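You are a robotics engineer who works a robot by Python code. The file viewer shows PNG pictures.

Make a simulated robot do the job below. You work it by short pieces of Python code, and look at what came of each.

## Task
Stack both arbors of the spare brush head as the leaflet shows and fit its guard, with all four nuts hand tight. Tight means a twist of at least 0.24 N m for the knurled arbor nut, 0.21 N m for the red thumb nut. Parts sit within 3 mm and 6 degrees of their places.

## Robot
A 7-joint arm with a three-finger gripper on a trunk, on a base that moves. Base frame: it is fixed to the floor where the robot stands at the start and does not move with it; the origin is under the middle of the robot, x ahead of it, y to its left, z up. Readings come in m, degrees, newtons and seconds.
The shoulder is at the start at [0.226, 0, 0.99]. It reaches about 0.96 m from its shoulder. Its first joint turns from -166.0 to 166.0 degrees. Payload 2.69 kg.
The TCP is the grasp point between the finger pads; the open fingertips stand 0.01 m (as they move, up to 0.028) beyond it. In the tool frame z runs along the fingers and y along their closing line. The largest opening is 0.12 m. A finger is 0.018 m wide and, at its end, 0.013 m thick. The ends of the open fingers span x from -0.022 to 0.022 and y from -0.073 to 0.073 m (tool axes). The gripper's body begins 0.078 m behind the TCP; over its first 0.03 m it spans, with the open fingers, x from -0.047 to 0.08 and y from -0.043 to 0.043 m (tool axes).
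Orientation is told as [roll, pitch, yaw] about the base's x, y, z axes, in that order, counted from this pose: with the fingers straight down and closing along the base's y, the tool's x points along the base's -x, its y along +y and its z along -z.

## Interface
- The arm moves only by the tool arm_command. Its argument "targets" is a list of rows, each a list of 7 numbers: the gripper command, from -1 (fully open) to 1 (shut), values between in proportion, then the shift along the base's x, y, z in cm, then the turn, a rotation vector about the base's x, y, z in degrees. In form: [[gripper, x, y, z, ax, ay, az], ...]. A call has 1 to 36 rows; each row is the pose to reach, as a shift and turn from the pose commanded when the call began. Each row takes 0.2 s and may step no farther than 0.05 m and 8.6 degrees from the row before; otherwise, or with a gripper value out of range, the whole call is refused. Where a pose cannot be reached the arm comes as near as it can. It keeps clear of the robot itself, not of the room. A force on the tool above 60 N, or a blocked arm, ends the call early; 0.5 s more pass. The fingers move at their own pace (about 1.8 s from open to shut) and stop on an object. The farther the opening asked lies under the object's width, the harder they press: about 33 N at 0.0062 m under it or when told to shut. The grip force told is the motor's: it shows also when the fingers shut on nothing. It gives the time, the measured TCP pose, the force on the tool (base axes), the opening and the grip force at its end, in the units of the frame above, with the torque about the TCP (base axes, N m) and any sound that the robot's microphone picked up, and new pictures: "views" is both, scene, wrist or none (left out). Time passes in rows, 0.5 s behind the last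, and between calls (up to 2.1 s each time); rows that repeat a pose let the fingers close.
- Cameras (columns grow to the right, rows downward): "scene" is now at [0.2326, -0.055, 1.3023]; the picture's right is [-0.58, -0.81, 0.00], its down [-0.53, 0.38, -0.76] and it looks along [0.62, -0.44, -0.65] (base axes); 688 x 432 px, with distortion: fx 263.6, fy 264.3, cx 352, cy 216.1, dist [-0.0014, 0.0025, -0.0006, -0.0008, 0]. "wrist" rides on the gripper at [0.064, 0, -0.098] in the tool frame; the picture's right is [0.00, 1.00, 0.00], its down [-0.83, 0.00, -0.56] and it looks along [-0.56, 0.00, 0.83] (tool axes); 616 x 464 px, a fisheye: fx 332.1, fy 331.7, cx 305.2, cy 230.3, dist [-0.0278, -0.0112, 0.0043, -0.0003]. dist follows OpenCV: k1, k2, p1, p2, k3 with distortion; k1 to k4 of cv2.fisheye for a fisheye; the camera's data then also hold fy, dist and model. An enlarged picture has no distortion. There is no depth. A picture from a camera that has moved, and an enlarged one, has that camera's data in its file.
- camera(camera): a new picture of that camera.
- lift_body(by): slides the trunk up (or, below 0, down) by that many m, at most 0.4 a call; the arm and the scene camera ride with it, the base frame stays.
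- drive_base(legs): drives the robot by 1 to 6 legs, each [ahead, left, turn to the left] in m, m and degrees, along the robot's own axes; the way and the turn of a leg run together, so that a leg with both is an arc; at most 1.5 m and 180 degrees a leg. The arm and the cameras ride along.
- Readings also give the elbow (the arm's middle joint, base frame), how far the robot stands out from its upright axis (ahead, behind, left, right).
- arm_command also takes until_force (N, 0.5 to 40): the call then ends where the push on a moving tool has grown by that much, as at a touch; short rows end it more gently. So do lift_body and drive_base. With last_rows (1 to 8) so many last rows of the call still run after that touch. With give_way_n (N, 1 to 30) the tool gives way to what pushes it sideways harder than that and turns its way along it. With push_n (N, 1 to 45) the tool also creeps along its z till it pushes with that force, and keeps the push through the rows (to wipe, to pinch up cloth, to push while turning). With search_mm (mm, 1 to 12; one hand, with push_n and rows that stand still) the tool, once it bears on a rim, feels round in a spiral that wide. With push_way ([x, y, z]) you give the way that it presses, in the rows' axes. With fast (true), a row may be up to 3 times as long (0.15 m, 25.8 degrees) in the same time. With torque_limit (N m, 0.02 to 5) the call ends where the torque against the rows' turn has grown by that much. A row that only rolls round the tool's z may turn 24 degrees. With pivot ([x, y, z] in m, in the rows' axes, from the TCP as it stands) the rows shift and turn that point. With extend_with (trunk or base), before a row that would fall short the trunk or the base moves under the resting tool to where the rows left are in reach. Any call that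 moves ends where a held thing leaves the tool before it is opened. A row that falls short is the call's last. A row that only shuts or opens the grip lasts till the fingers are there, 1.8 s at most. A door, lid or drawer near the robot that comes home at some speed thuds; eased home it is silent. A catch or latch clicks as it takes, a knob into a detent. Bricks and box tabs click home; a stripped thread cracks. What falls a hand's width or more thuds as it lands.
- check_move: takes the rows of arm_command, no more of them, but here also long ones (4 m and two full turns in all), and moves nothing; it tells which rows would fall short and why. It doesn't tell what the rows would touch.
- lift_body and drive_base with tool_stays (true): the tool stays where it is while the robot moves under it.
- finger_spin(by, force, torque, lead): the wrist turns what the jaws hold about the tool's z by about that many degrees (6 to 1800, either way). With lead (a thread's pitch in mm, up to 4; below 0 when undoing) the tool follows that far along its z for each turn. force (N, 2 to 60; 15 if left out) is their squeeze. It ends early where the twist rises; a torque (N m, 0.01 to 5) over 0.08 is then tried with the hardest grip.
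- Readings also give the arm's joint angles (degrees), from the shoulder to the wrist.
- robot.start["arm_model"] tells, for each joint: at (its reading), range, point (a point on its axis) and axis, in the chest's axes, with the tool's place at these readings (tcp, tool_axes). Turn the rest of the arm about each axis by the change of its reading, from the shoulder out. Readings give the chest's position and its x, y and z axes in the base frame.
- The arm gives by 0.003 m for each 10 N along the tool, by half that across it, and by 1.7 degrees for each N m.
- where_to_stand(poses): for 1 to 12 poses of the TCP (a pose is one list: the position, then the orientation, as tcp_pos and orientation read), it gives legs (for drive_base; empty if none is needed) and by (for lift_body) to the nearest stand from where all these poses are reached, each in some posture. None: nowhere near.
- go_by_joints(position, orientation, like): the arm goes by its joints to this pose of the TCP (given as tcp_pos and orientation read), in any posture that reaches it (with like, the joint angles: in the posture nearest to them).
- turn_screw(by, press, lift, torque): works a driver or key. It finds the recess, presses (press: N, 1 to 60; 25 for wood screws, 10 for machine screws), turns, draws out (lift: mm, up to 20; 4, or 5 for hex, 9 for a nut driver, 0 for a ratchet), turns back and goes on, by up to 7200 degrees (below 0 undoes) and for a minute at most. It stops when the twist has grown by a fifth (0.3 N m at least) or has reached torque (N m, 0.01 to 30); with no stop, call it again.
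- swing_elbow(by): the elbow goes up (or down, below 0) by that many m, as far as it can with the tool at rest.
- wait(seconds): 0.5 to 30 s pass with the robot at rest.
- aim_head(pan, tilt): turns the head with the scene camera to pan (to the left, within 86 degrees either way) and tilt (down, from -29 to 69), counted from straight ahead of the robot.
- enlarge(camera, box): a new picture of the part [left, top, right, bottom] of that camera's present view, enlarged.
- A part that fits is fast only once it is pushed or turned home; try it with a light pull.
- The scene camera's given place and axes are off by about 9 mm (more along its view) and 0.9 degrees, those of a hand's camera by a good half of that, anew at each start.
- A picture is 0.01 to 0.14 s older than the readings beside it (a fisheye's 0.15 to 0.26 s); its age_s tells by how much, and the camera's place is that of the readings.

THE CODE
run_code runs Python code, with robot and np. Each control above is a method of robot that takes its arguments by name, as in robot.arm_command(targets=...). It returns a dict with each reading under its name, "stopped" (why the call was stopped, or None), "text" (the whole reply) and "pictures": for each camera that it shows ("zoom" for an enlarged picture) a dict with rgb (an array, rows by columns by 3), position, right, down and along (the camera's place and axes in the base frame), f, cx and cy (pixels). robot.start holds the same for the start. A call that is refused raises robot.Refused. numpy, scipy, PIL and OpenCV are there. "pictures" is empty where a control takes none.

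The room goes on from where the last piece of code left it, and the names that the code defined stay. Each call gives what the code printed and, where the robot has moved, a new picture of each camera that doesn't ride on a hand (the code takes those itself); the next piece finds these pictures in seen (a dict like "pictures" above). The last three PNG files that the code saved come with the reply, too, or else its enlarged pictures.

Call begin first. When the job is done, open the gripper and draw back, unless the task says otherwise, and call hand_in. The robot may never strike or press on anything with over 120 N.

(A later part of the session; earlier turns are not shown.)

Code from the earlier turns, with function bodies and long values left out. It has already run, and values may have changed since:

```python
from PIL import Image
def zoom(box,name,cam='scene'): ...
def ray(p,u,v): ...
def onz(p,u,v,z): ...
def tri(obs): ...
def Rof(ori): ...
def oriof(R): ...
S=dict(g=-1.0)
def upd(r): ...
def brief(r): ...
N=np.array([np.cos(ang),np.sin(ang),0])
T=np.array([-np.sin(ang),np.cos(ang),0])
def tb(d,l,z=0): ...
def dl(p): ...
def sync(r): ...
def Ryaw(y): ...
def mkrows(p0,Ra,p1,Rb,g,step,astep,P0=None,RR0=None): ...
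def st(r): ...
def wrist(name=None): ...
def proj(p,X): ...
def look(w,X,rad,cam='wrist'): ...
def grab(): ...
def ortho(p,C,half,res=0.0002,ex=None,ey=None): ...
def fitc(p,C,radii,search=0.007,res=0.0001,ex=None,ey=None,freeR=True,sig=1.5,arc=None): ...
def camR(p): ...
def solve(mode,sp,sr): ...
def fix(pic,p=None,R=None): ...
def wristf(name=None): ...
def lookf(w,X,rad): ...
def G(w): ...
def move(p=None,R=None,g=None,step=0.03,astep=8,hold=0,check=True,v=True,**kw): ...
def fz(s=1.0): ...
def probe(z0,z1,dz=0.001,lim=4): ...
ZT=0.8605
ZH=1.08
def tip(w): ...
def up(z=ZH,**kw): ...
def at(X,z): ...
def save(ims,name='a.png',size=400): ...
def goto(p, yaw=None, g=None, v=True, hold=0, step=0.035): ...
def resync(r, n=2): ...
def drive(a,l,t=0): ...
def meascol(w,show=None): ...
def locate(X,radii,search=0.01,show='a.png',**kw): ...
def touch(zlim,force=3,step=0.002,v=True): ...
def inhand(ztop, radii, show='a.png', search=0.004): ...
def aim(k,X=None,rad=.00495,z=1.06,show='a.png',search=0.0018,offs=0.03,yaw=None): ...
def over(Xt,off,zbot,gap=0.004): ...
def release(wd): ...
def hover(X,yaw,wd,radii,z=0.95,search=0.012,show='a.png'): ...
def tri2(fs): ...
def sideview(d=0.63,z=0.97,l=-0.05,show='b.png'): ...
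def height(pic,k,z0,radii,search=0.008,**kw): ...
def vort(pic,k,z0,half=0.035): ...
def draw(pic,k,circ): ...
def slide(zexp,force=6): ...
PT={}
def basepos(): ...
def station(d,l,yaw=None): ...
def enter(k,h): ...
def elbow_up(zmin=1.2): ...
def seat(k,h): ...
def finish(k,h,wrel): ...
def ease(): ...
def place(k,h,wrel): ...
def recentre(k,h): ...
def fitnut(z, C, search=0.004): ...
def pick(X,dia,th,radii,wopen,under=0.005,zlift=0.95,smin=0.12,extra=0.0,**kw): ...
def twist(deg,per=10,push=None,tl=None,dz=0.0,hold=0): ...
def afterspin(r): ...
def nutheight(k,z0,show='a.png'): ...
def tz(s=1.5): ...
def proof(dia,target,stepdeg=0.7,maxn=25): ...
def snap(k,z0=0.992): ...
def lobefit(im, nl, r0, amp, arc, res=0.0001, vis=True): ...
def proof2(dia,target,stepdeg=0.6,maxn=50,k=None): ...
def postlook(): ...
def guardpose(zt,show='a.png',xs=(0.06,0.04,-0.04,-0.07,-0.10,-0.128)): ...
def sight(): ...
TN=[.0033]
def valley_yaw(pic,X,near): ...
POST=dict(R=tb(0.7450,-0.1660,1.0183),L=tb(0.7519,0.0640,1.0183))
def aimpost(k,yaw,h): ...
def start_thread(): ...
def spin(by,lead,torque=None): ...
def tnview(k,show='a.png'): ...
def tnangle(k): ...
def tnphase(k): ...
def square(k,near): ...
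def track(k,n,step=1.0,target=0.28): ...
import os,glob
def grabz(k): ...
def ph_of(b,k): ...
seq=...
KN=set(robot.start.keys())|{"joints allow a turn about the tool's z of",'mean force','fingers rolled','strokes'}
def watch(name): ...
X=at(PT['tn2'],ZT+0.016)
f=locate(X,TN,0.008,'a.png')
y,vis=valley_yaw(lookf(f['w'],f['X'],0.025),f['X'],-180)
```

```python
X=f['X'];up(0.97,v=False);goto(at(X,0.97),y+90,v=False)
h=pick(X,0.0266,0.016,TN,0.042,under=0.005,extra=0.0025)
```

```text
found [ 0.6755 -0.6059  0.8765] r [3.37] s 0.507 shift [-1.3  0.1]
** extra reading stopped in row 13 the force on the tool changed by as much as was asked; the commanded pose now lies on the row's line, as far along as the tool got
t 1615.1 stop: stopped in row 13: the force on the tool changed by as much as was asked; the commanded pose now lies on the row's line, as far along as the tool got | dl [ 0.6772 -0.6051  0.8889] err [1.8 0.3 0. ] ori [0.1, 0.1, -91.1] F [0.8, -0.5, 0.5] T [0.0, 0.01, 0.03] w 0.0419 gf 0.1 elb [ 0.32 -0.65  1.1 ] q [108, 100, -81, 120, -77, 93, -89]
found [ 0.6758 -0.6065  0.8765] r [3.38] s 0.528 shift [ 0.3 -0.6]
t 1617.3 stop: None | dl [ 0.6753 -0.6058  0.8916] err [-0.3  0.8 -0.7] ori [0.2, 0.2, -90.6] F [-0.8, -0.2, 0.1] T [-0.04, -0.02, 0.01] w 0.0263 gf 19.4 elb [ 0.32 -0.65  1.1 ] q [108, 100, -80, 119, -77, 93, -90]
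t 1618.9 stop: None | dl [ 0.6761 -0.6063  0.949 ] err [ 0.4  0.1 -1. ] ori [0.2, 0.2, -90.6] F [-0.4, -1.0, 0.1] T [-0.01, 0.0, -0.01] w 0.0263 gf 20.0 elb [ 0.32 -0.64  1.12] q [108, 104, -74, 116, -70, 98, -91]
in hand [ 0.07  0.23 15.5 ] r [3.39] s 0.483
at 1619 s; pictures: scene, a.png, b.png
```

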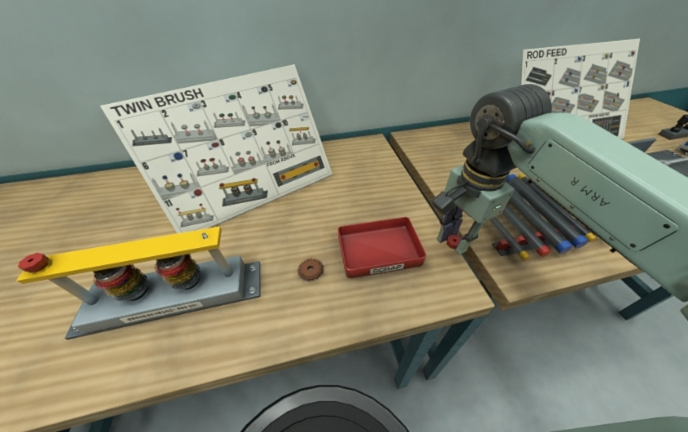

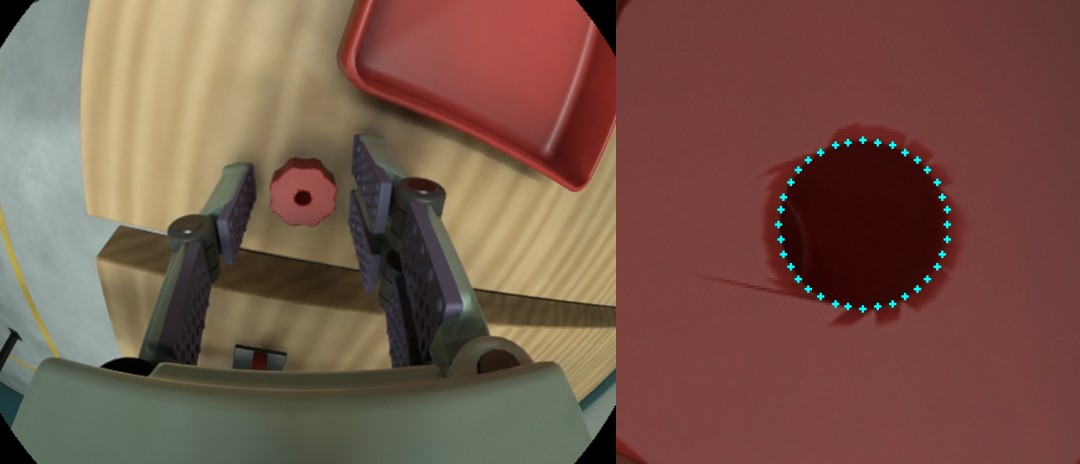

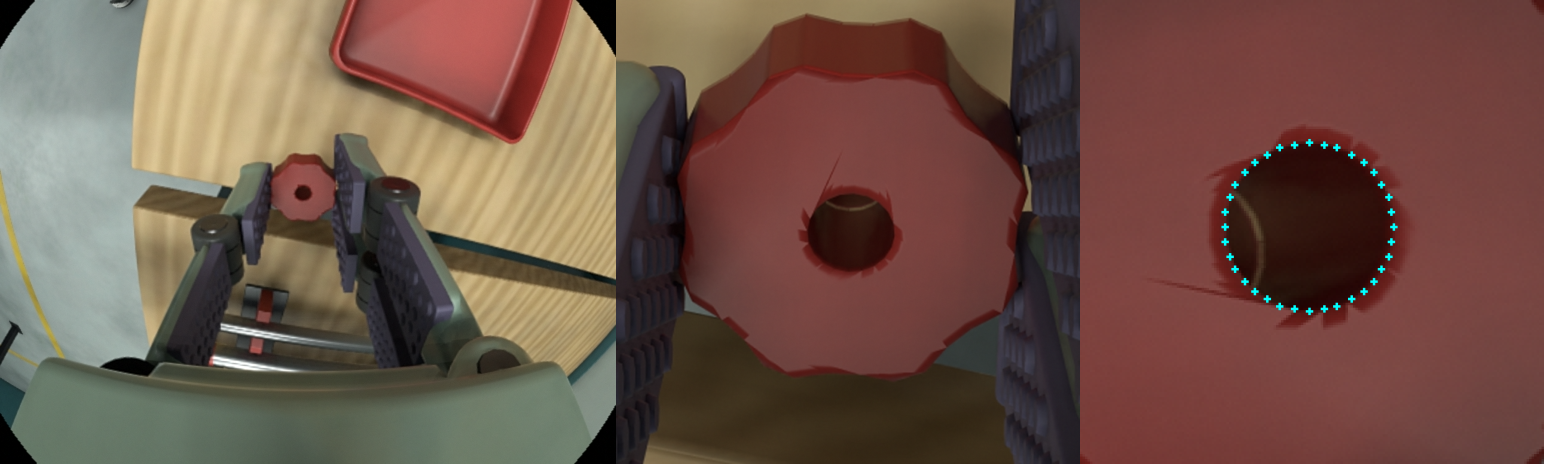

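```python
h['off'][0]-=0.0002
up(1.04,v=False);goto(tb(0.74,-0.35,ZH),-60,v=False)
ent=aimpost('R',35,h)
```

```text
t 1625.8 stop: None | dl [ 0.769  -0.1478  1.0678] err [ 1.5  1.8 -0.2] ori [0.0, -0.2, 22.2] F [0.8, -0.1, 0.0] T [-0.03, 0.0, -0.02] w 0.0263 gf 19.4 elb [ 0.68 -0.48  1.17] q [36, 110, -62, 107, -61, 109, -134]
tip [ 0.7438 -0.1682  1.0183] shift [-1.22 -2.18] s 0.44
** extra reading stopped in row 11 the force on the tool changed by as much as was asked; the commanded pose now lies on the row's line, as far along as the tool got
t 1630.1 stop: stopped in row 11: the force on the tool changed by as much as was asked; the commanded pose now lies on the row's line, as far along as the tool got | dl [ 0.7445 -0.1664  1.0452] err [0.7 1.3 0. ] ori [0.1, -0.2, 22.3] F [-0.1, -0.5, 0.3] T [0.03, 0.0, 0.02] w 0.0263 gf 19.5 elb [ 0.67 -0.5   1.16] q [40, 108, -60, 114, -60, 108, -132]
entered 4.6000000000001595
in hand [ 0.24  0.2  15.5 ] r [3.33] s 0.418
at 1630 s; pictures: scene, a.png, b.png
```

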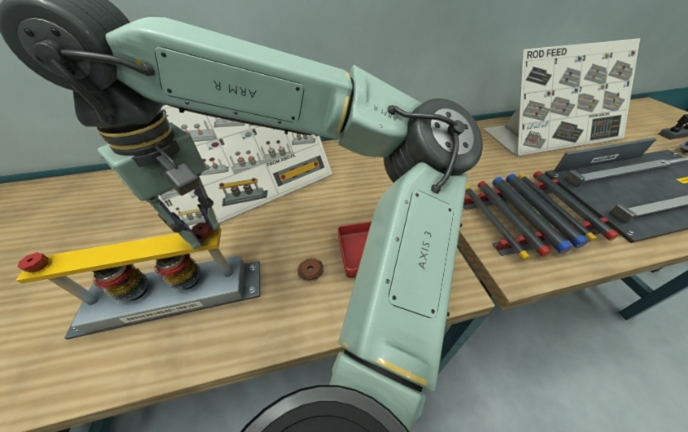

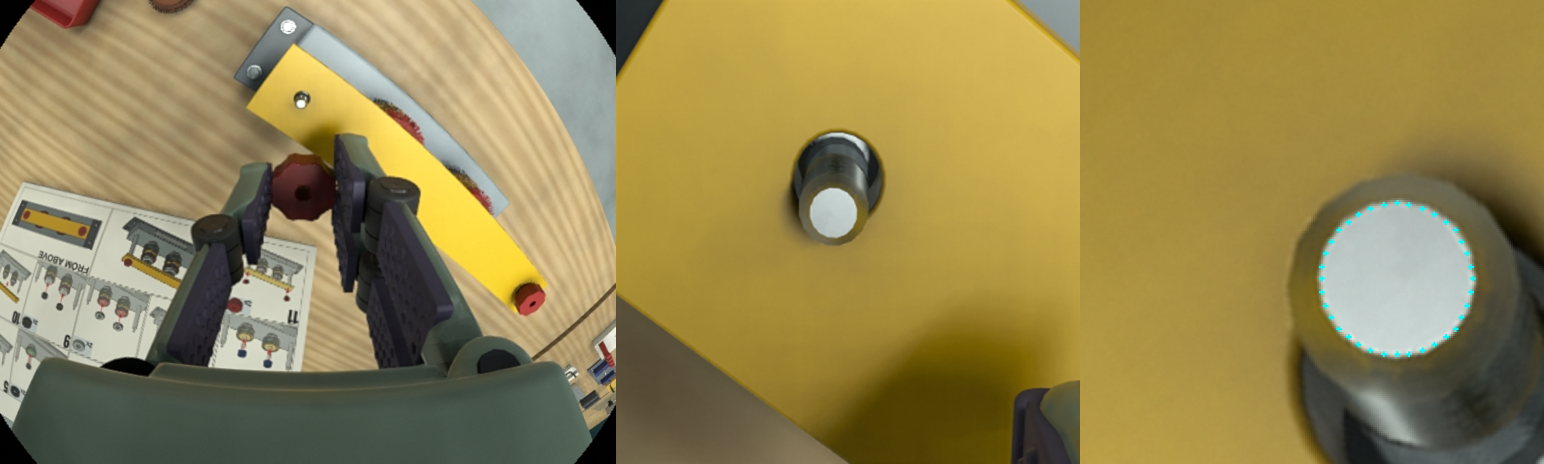

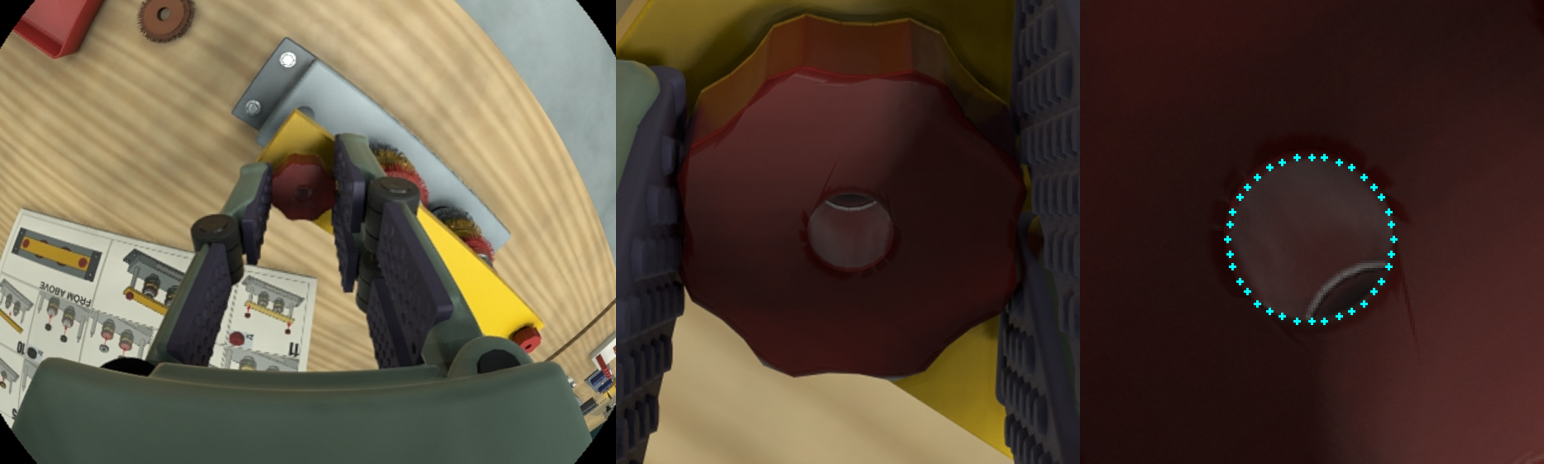

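```python
start_thread()
S['q7ref']=S['r']['joint angles'][6]+(S['yaw']+91.7)
print(S['yaw'],S['q7ref'])
tnview('R')
```

```text
t 1632.4 stop: None | dl [ 0.744  -0.1665  1.045 ] err [0.2 1.3 0. ] ori [0.3, -0.1, -68.1] F [-0.5, 1.6, 3.2] T [-0.01, 0.03, 0.04] w 0.0263 gf 19.9 elb [ 0.61 -0.5   1.24] q [49, 124, -69, 114, -50, 92, -52]
t 1634.6 stop: None | dl [ 0.7453 -0.1656  1.0455] err [1.6 1.9 0. ] ori [0.3, -0.1, -157.6] F [0.7, -0.1, 2.9] T [0.01, -0.01, 0.0] w 0.0263 gf 19.7 elb [ 0.61 -0.5   1.25] q [49, 125, -69, 114, -50, 92, 37]
t 1637.0 stop: None | dl [ 0.7464 -0.1665  1.0448] err [2.5 0.8 0. ] ori [0.2, 0.0, 102.2] F [1.0, 0.6, 0.0] T [0.0, 0.02, 0.02] w 0.0263 gf 19.6 elb [ 0.61 -0.5   1.25] q [49, 125, -69, 114, -50, 92, 137]
F [ 0.1 -0.1 -0.3]
t 1639.0 stop: None | dl [ 0.7463 -0.1665  1.0448] err [ 2.3  0.8 -0.3] ori [0.0, 0.1, 102.4] F [0.9, 1.1, 0.2] T [0.0, 0.0, -0.02] w 0.0263 gf 19.4 elb [ 0.62 -0.5   1.23] q [48, 122, -68, 114, -52, 94, 139]
-245.0 -14.600000000000023
at 1639 s; pictures: scene, a.png
```

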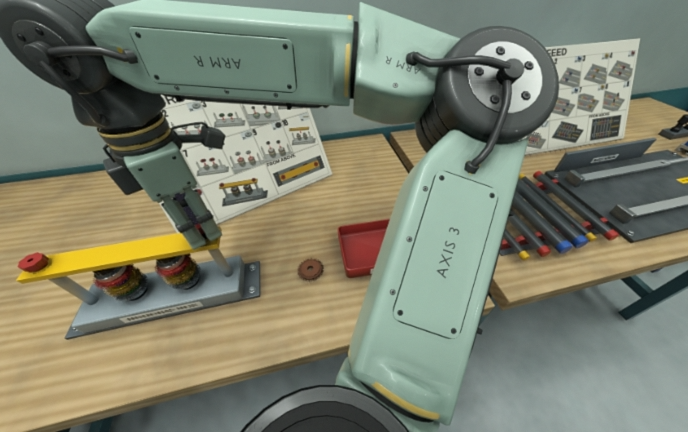

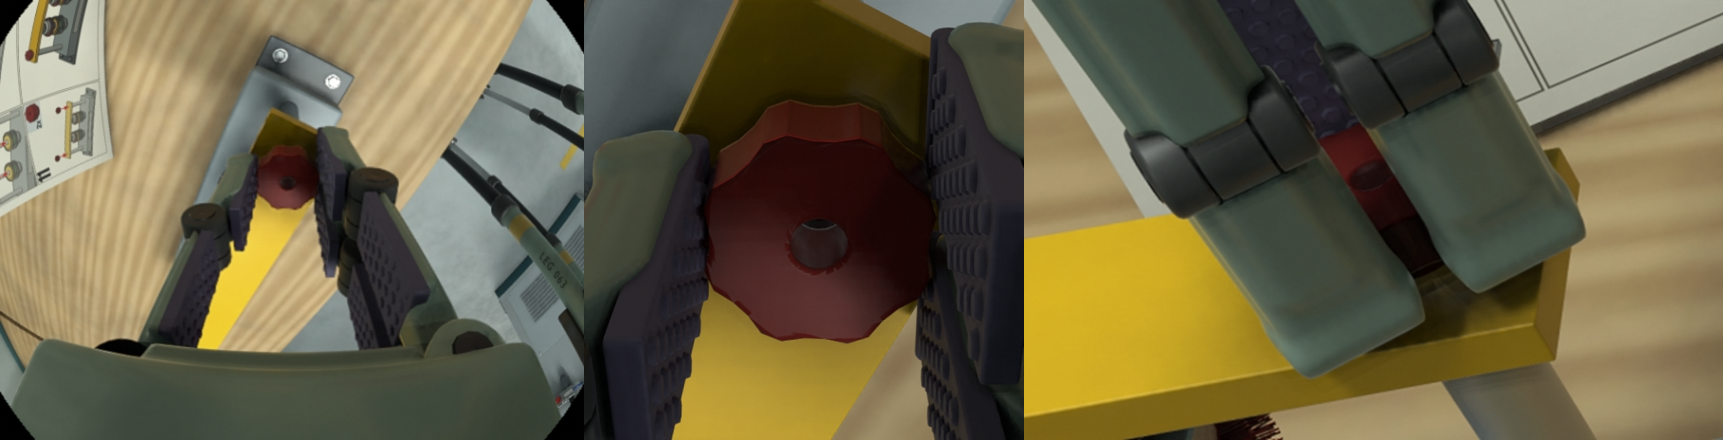

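```python
r=spin(540,1.0)
print(r['text'])
tnview('R')
```

```text
t 1673.7 stop: None | dl [ 0.7454 -0.1665  1.0444] err [0. 0. 0.] ori [0.0, 0.3, 102.2] F [-0.3, -0.2, 0.7] T [0.0, 0.0, 0.0] w 0.0407 gf 0.1 elb [ 0.61 -0.5   1.24] q [49, 124, -69, 114, -51, 93, 138]
rolled 540.0 strokes 4
time_s: 1673.7
tcp_pos: [0.6911, -0.3251, 1.0444]
orientation: [0.0, 0.3, 102.2]
force: [-0.3, -0.2, 0.7]
mean force: [0.0, 0.26, 0.08]
wrist_torque: [0.0, 0.0, 0.0]
width: 0.0407
grip_force: 0.1
joint angles: [48.7, 123.7, -68.7, 114.4, -51.1, 92.9, 138.1]
elbow: [0.4902, -0.6216, 1.2376]
trunk travel left (down, up): [-0.607, 0.006]
robot x, y, heading: [0.0978, -0.3299, -13.0]
stands out: [0.623, 0.306, 0.306, 0.306]
chest position: [0.2232, -0.3584, 1.0308]
chest axes: [[0.9748, -0.2231, 0.0], [0.2231, 0.9748, 0.0], [0.0, 0.0, 1.0]]
head pan, tilt: [-15.1, 44.9]
fingers rolled: 540.0
strokes: 4
at 1674 s; pictures: scene, a.png
```

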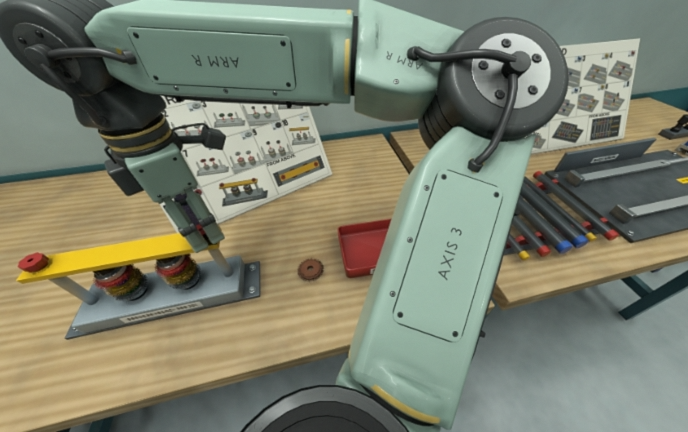

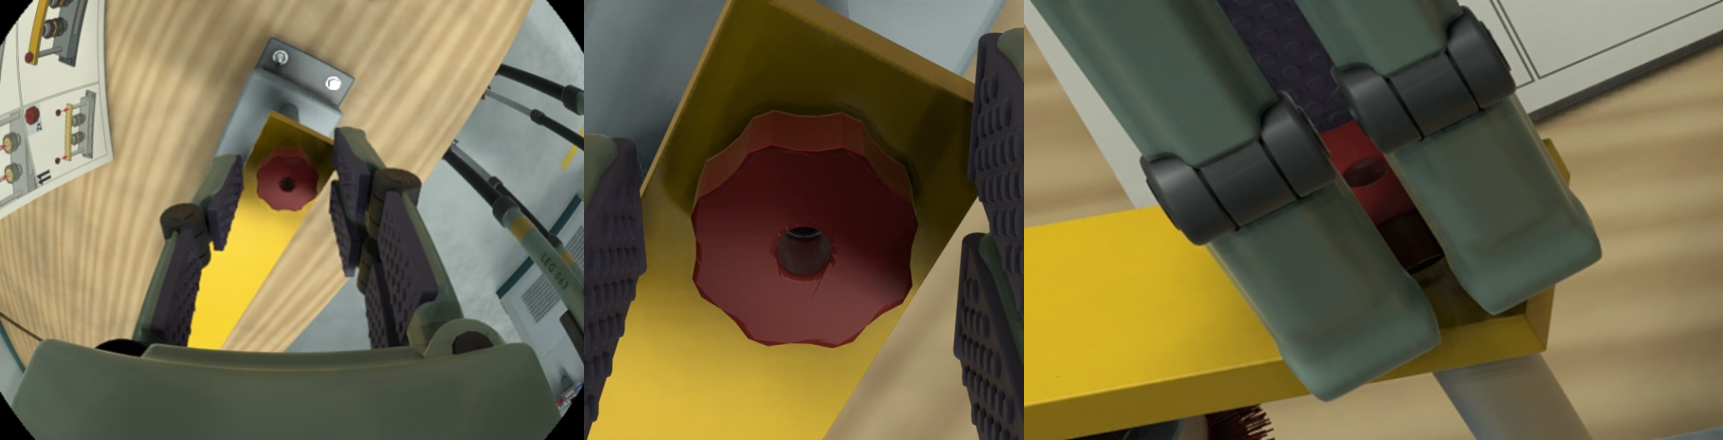

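```python
move(None,Ryaw(S['yaw']),v=False)
r=spin(540,1.0,0.30)
print(r['stopped'])
tnview('R')
```

```text
t 1709.6 stop: None | dl [ 0.745  -0.166   1.0419] err [0. 0. 0.] ori [-0.1, 0.0, 101.9] F [0.8, -0.6, -0.5] T [-0.02, 0.02, -0.01] w 0.0407 gf 0.0 elb [ 0.61 -0.5   1.24] q [49, 124, -69, 114, -51, 92, 138]
rolled 540.0 strokes 4
None
at 1710 s; pictures: scene, a.png
```

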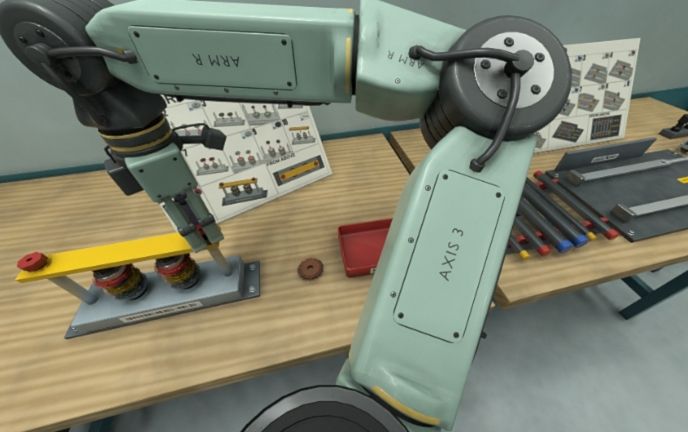

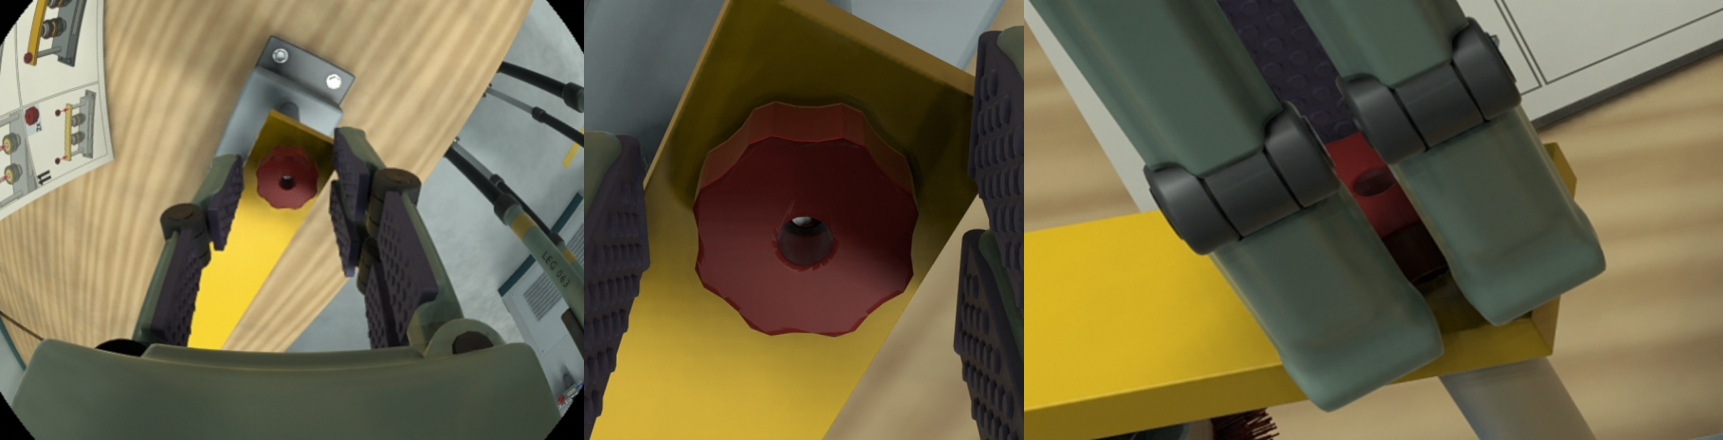

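```python
move(None,Ryaw(S['yaw']),v=False)
r=spin(540,1.0,0.30)
print(r['text'])
tnview('R')
```

```text
t 1733.0 stop: the twist at the wrist rose to the torque asked for | dl [ 0.7449 -0.1656  1.042 ] err [0. 0. 0.] ori [-0.4, -0.1, 170.9] F [-0.4, -0.4, 0.1] T [-0.02, -0.03, 0.01] w 0.0407 gf 0.0 elb [ 0.65 -0.51  1.19] q [45, 115, -65, 114, -56, 100, 75]
rolled 116.0 strokes 3
time_s: 1733.0
tcp_pos: [0.6908, -0.3241, 1.042]
orientation: [-0.4, -0.1, 170.9]
force: [-0.4, -0.4, 0.1]
mean force: [-0.48, -0.19, 0.03]
wrist_torque: [-0.02, -0.03, 0.01]
width: 0.0407
grip_force: 0.0
joint angles: [44.6, 114.6, -64.6, 114.5, -56.4, 100.1, 75.1]
elbow: [0.5208, -0.6346, 1.1937]
trunk travel left (down, up): [-0.607, 0.006]
robot x, y, heading: [0.0978, -0.3299, -13.0]
stands out: [0.662, 0.306, 0.306, 0.306]
chest position: [0.2234, -0.3584, 1.0301]
chest axes: [[0.9748, -0.2231, 0.0], [0.2231, 0.9748, 0.0], [0.0, 0.0, 1.0]]
head pan, tilt: [-15.1, 44.9]
fingers rolled: 116.0
strokes: 3
stopped: the twist at the wrist rose to the torque asked for
at 1733 s; pictures: scene, a.png
```

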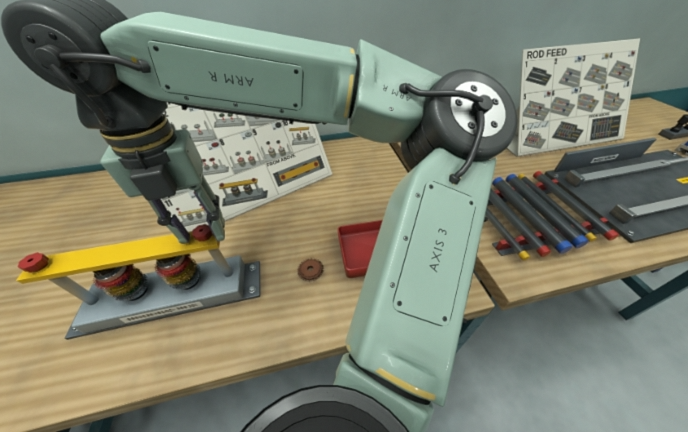

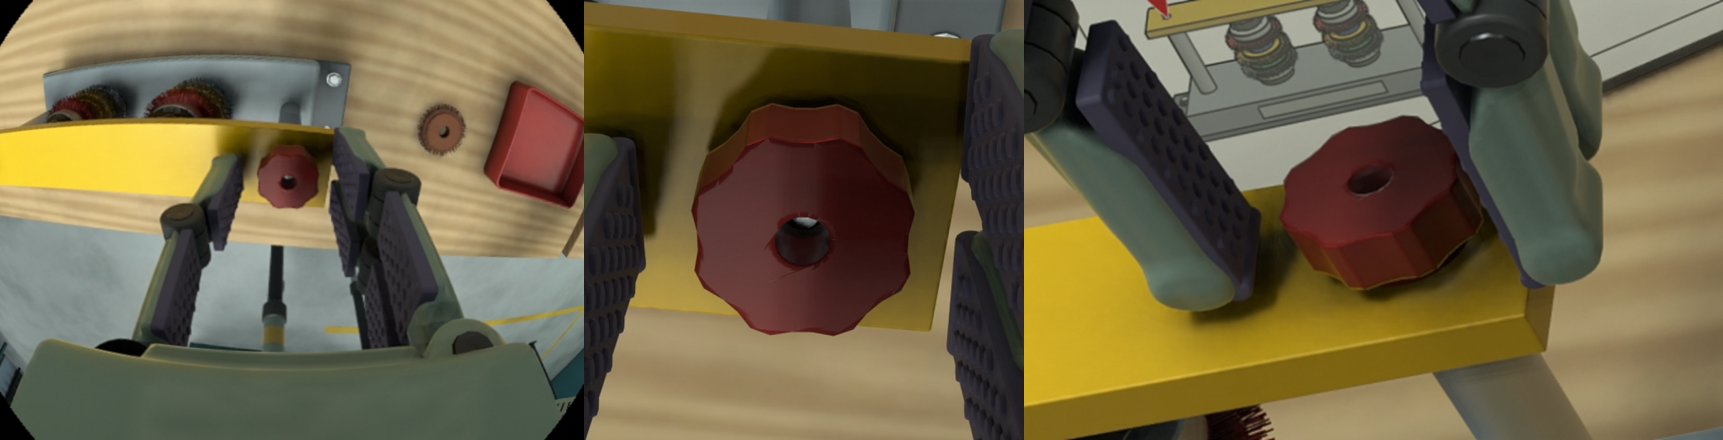

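```python
print(S['yaw'])
move(None,Ryaw(S['yaw']),v=False)
square('R',S['yaw'])
track('R',3)
```

```text
-176.5
t 1736.8 stop: None | dl [ 0.7449 -0.1655  1.0421] err [0.1 0.1 0.1] ori [-0.1, -0.2, 170.8] F [-0.2, -0.2, -0.2] T [0.12, 0.05, 0.02] w 0.0269 gf 32.8 elb [ 0.65 -0.5   1.2 ] q [44, 115, -65, 114, -56, 100, 75]
0 yaw -177.8 nut 20.28 rel -0.05 T 0.28 [0.17, 0.08, 0.09, 0.06] 0.1 w 0.0269 32.3 [0.0, 0.3, 0.4]
1 yaw -178.8 nut 20.94 rel -0.39 T 0.3 [0.19, 0.11, 0.12, 0.08] 0.125 w 0.0269 32.9 [0.6, -0.5, 0.0]
2 yaw -179.8 nut 21.49 rel -0.84 T 0.31 [0.19, 0.06, 0.02, 0.05] 0.08 w 0.0269 32.7 [0.2, 0.5, 0.4]
at 1744 s; pictures: scene, 2676_zoom.png, 2683_zoom.png, 2690_zoom.png
```

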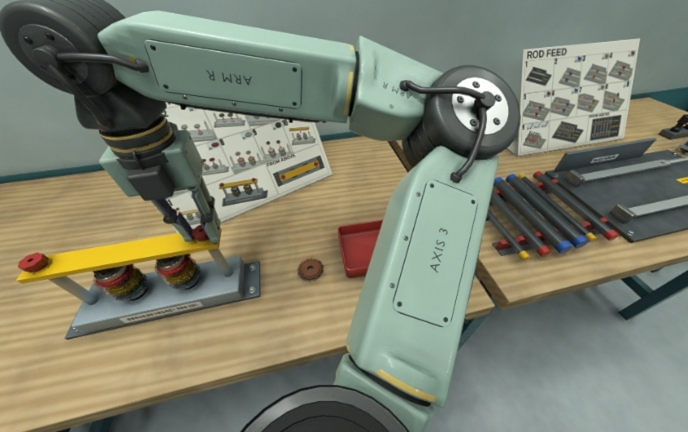

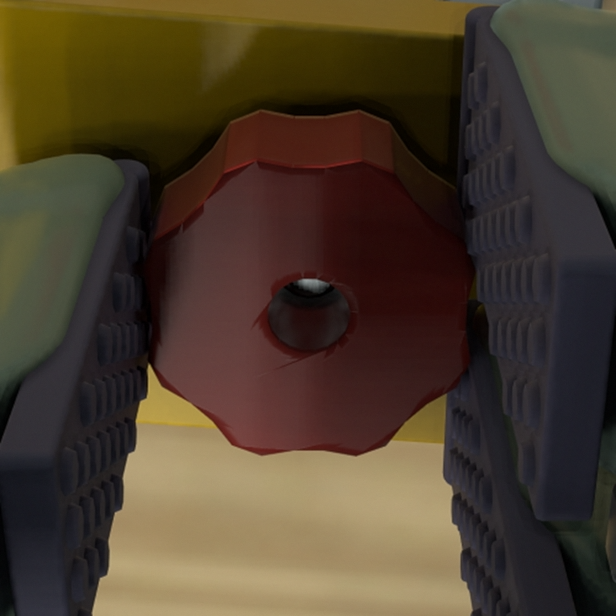

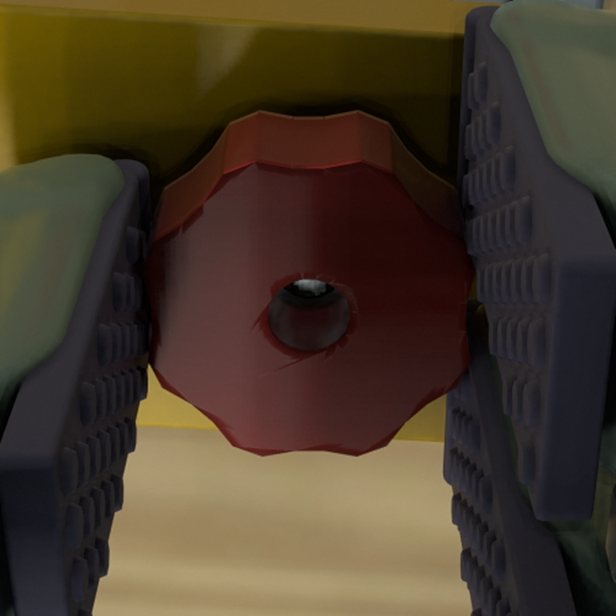

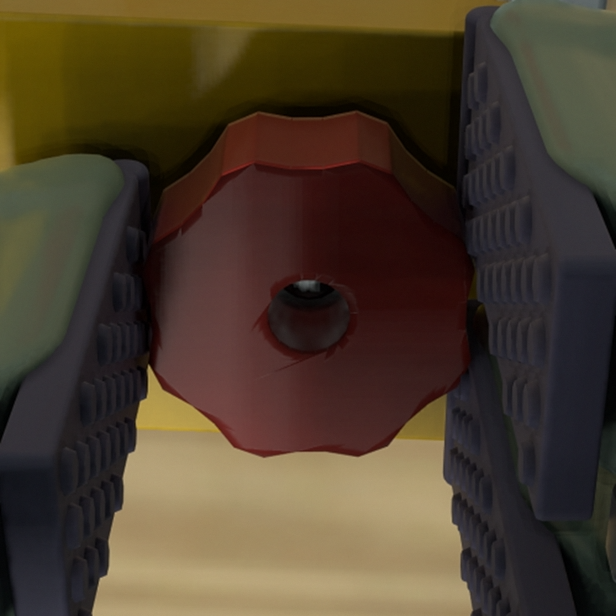

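```python
track('R',2,step=2.0)
```

```text
0 yaw -181.8 nut 22.14 rel -2.18 T 0.33 [0.19, 0.09, 0.05, 0.02] 0.088 w 0.0273 32.6 [0.3, -1.5, 0.3]
1 yaw -183.8 nut 22.99 rel -3.34 T 0.34 [0.2, 0.1, 0.07, 0.09] 0.115 w 0.0273 32.6 [1.0, -1.0, -0.5]
at 1749 s; pictures: scene, 2698_zoom.png, 2705_zoom.png
```

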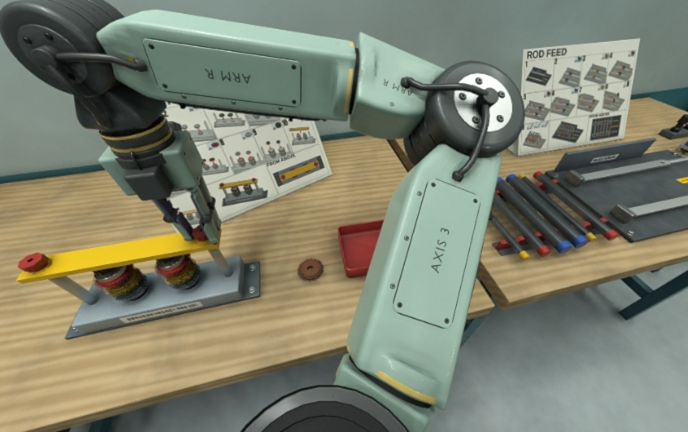

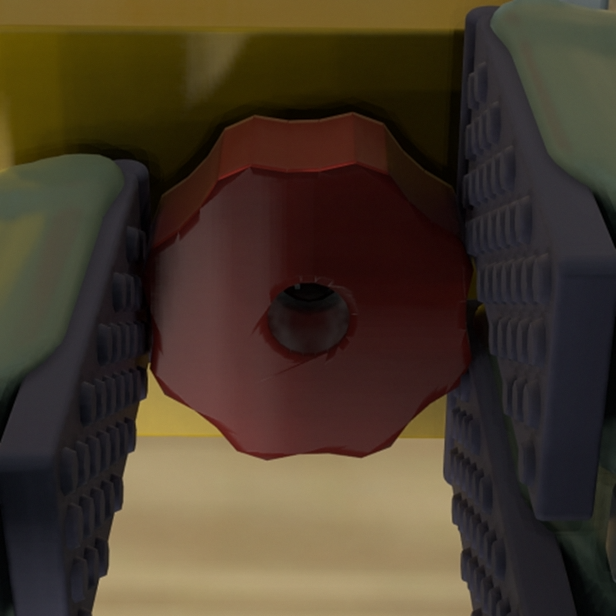

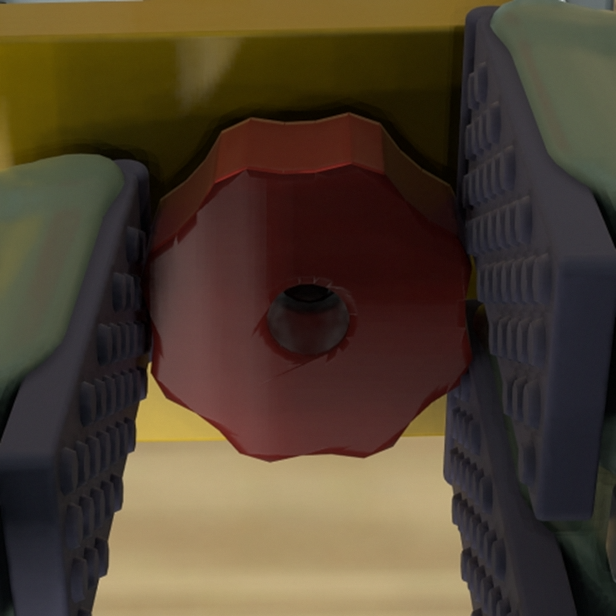

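```python
release(0.042)
print(S['yaw'],S['r']['joint angles'])
r=up(1.11)
w=wristf()
save([w['rgb']],'a.png',600)
```

```text
t 1751.5 stop: None | dl [ 0.7463 -0.1652  1.0805] err [1.5 0.1 0.5] ori [-0.1, 0.2, 163.8] F [-0.4, 0.1, -0.1] T [0.0, 0.02, -0.01] w 0.042 gf 0.1 elb [ 0.63 -0.5   1.22] q [45, 119, -63, 110, -53, 102, 80]
-183.82795801343553 [44.8, 119.0, -62.6, 110.0, -52.7, 102.2, 80.1]
t 1752.2 stop: None | dl [ 0.7462 -0.1651  1.1113] err [1.4 0.2 1.3] ori [-0.1, 0.2, 163.8] F [-0.2, -0.4, -0.5] T [0.0, 0.01, -0.02] w 0.042 gf 0.0 elb [ 0.64 -0.49  1.22] q [43, 120, -60, 106, -52, 106, 80]
at 1752 s; pictures: scene, a.png
```

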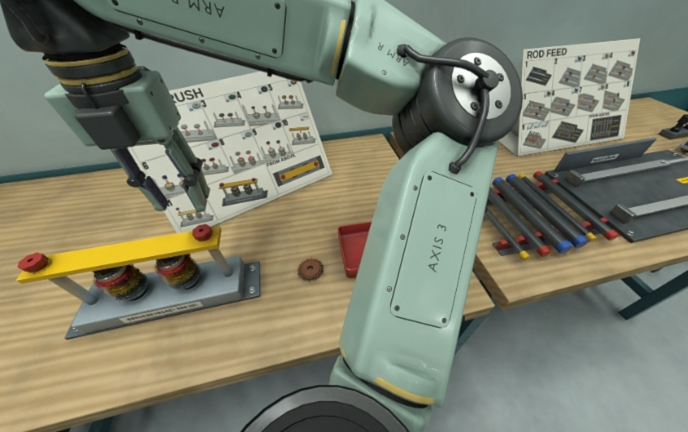

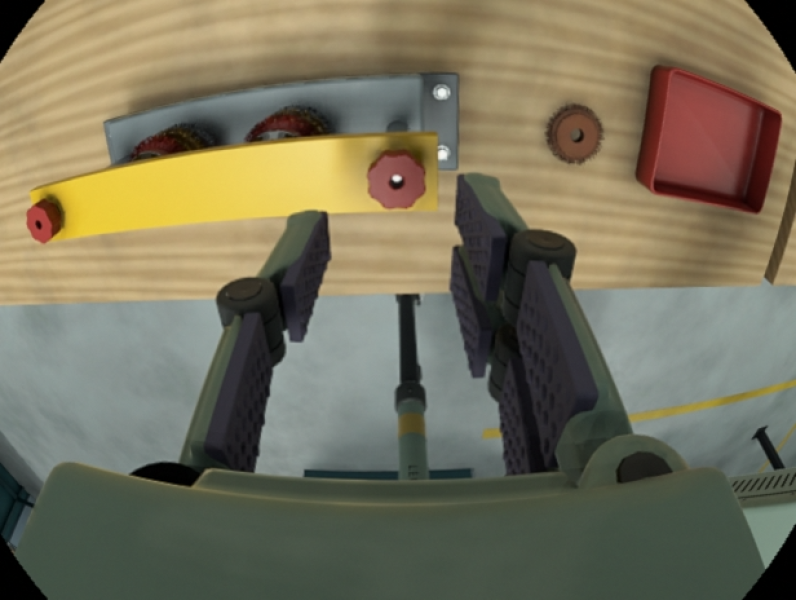

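```python
goto(tb(0.62,-0.30,1.11),-150,g=-1)
goto(tb(0.60,-0.42,1.11),-90,g=-1,hold=2)
sc=robot.camera(camera='scene')['pictures']['scene']
z1=robot.enlarge(camera='scene',box=[5,205,275,355])['pictures']['zoom']
z2=robot.enlarge(camera='scene',box=[120,60,345,240])['pictures']['zoom']
from PIL import Image
Image.fromarray(z1['rgb']).resize((1376,int(1376*z1['rgb'].shape[0]/z1['rgb'].shape[1]))).save('f1.png')
Image.fromarray(z2['rgb']).resize((1100,int(1100*z2['rgb'].shape[0]/z2['rgb'].shape[1]))).save('f2.png')
```

```text
t 1753.9 stop: None | dl [ 0.6219 -0.301   1.1115] err [ 1.7 -1.4  1.5] ori [-0.3, 0.1, -162.7] F [0.7, 0.2, 0.3] T [0.0, 0.02, -0.02] w 0.1197 gf 0.1 elb [ 0.52 -0.61  1.18] q [73, 111, -38, 127, -39, 112, 45]
t 1756.1 stop: None | dl [ 0.5998 -0.4213  1.1119] err [-0.4 -1.2  1.9] ori [-0.1, 0.1, -102.5] F [0.3, -0.7, -0.3] T [-0.03, 0.0, -0.01] w 0.1197 gf 0.1 elb [ 0.37 -0.64  1.17] q [98, 108, -39, 125, -41, 116, -43]
at 1756 s; pictures: scene, f1.png, f2.png
```

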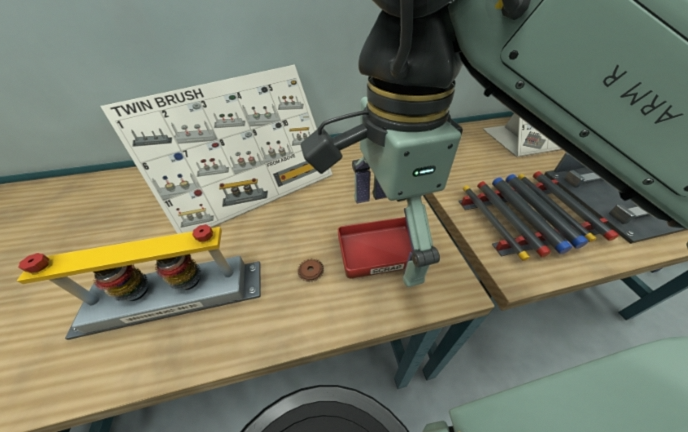

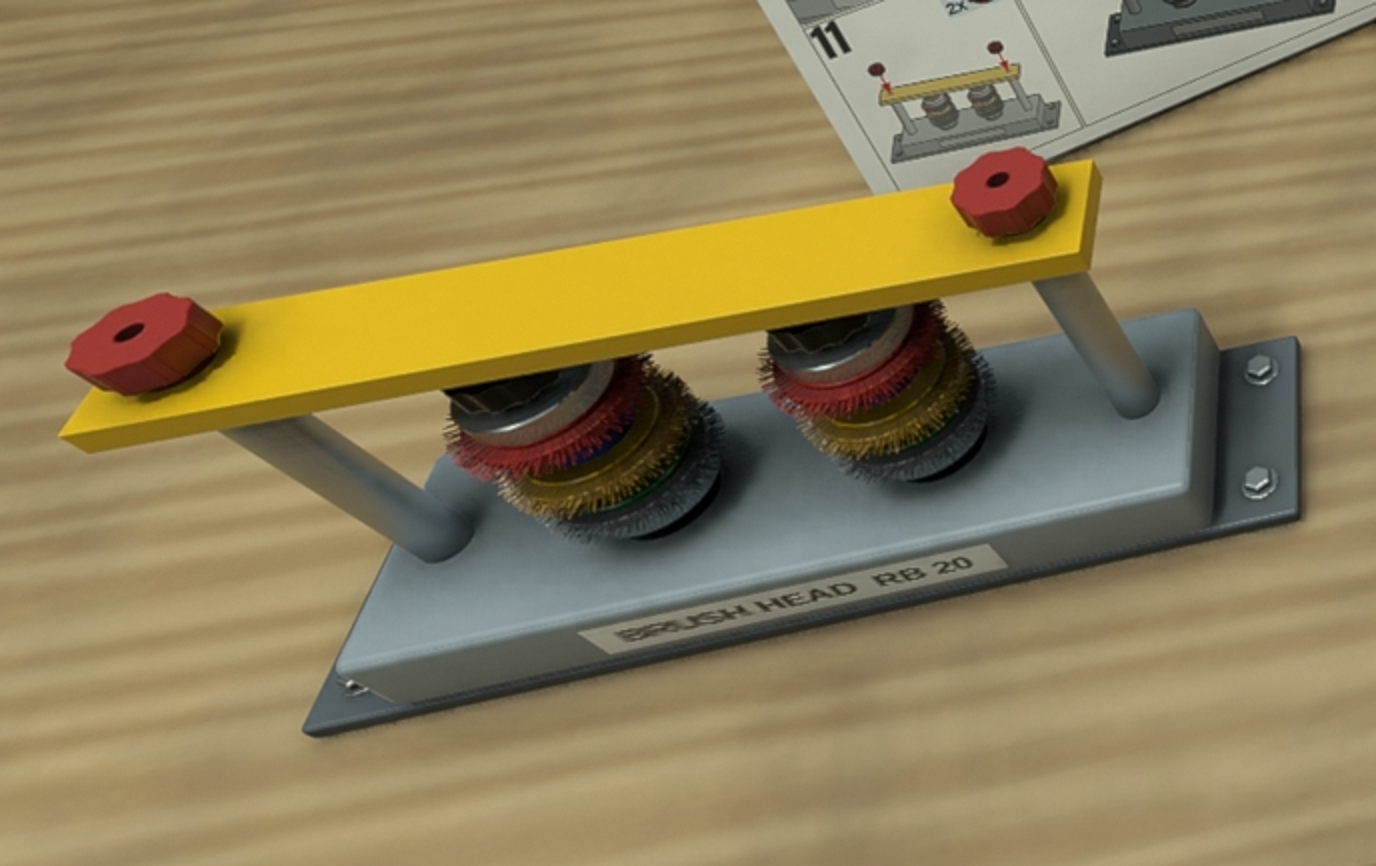

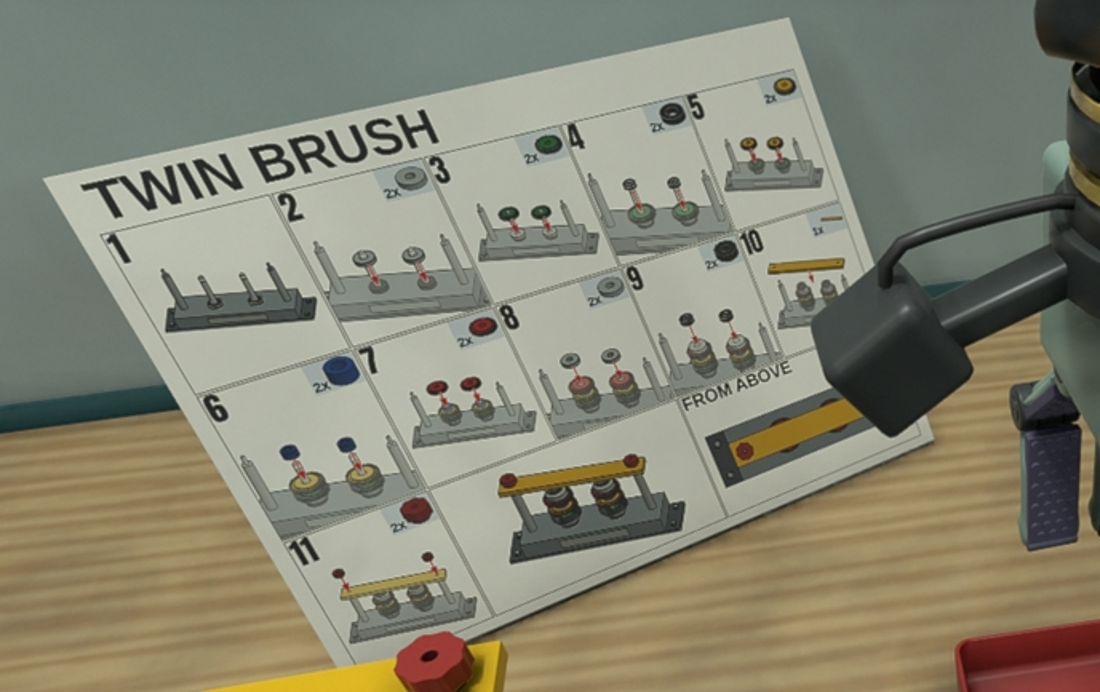

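Request:
hand_in()

```text
Handed in.
```

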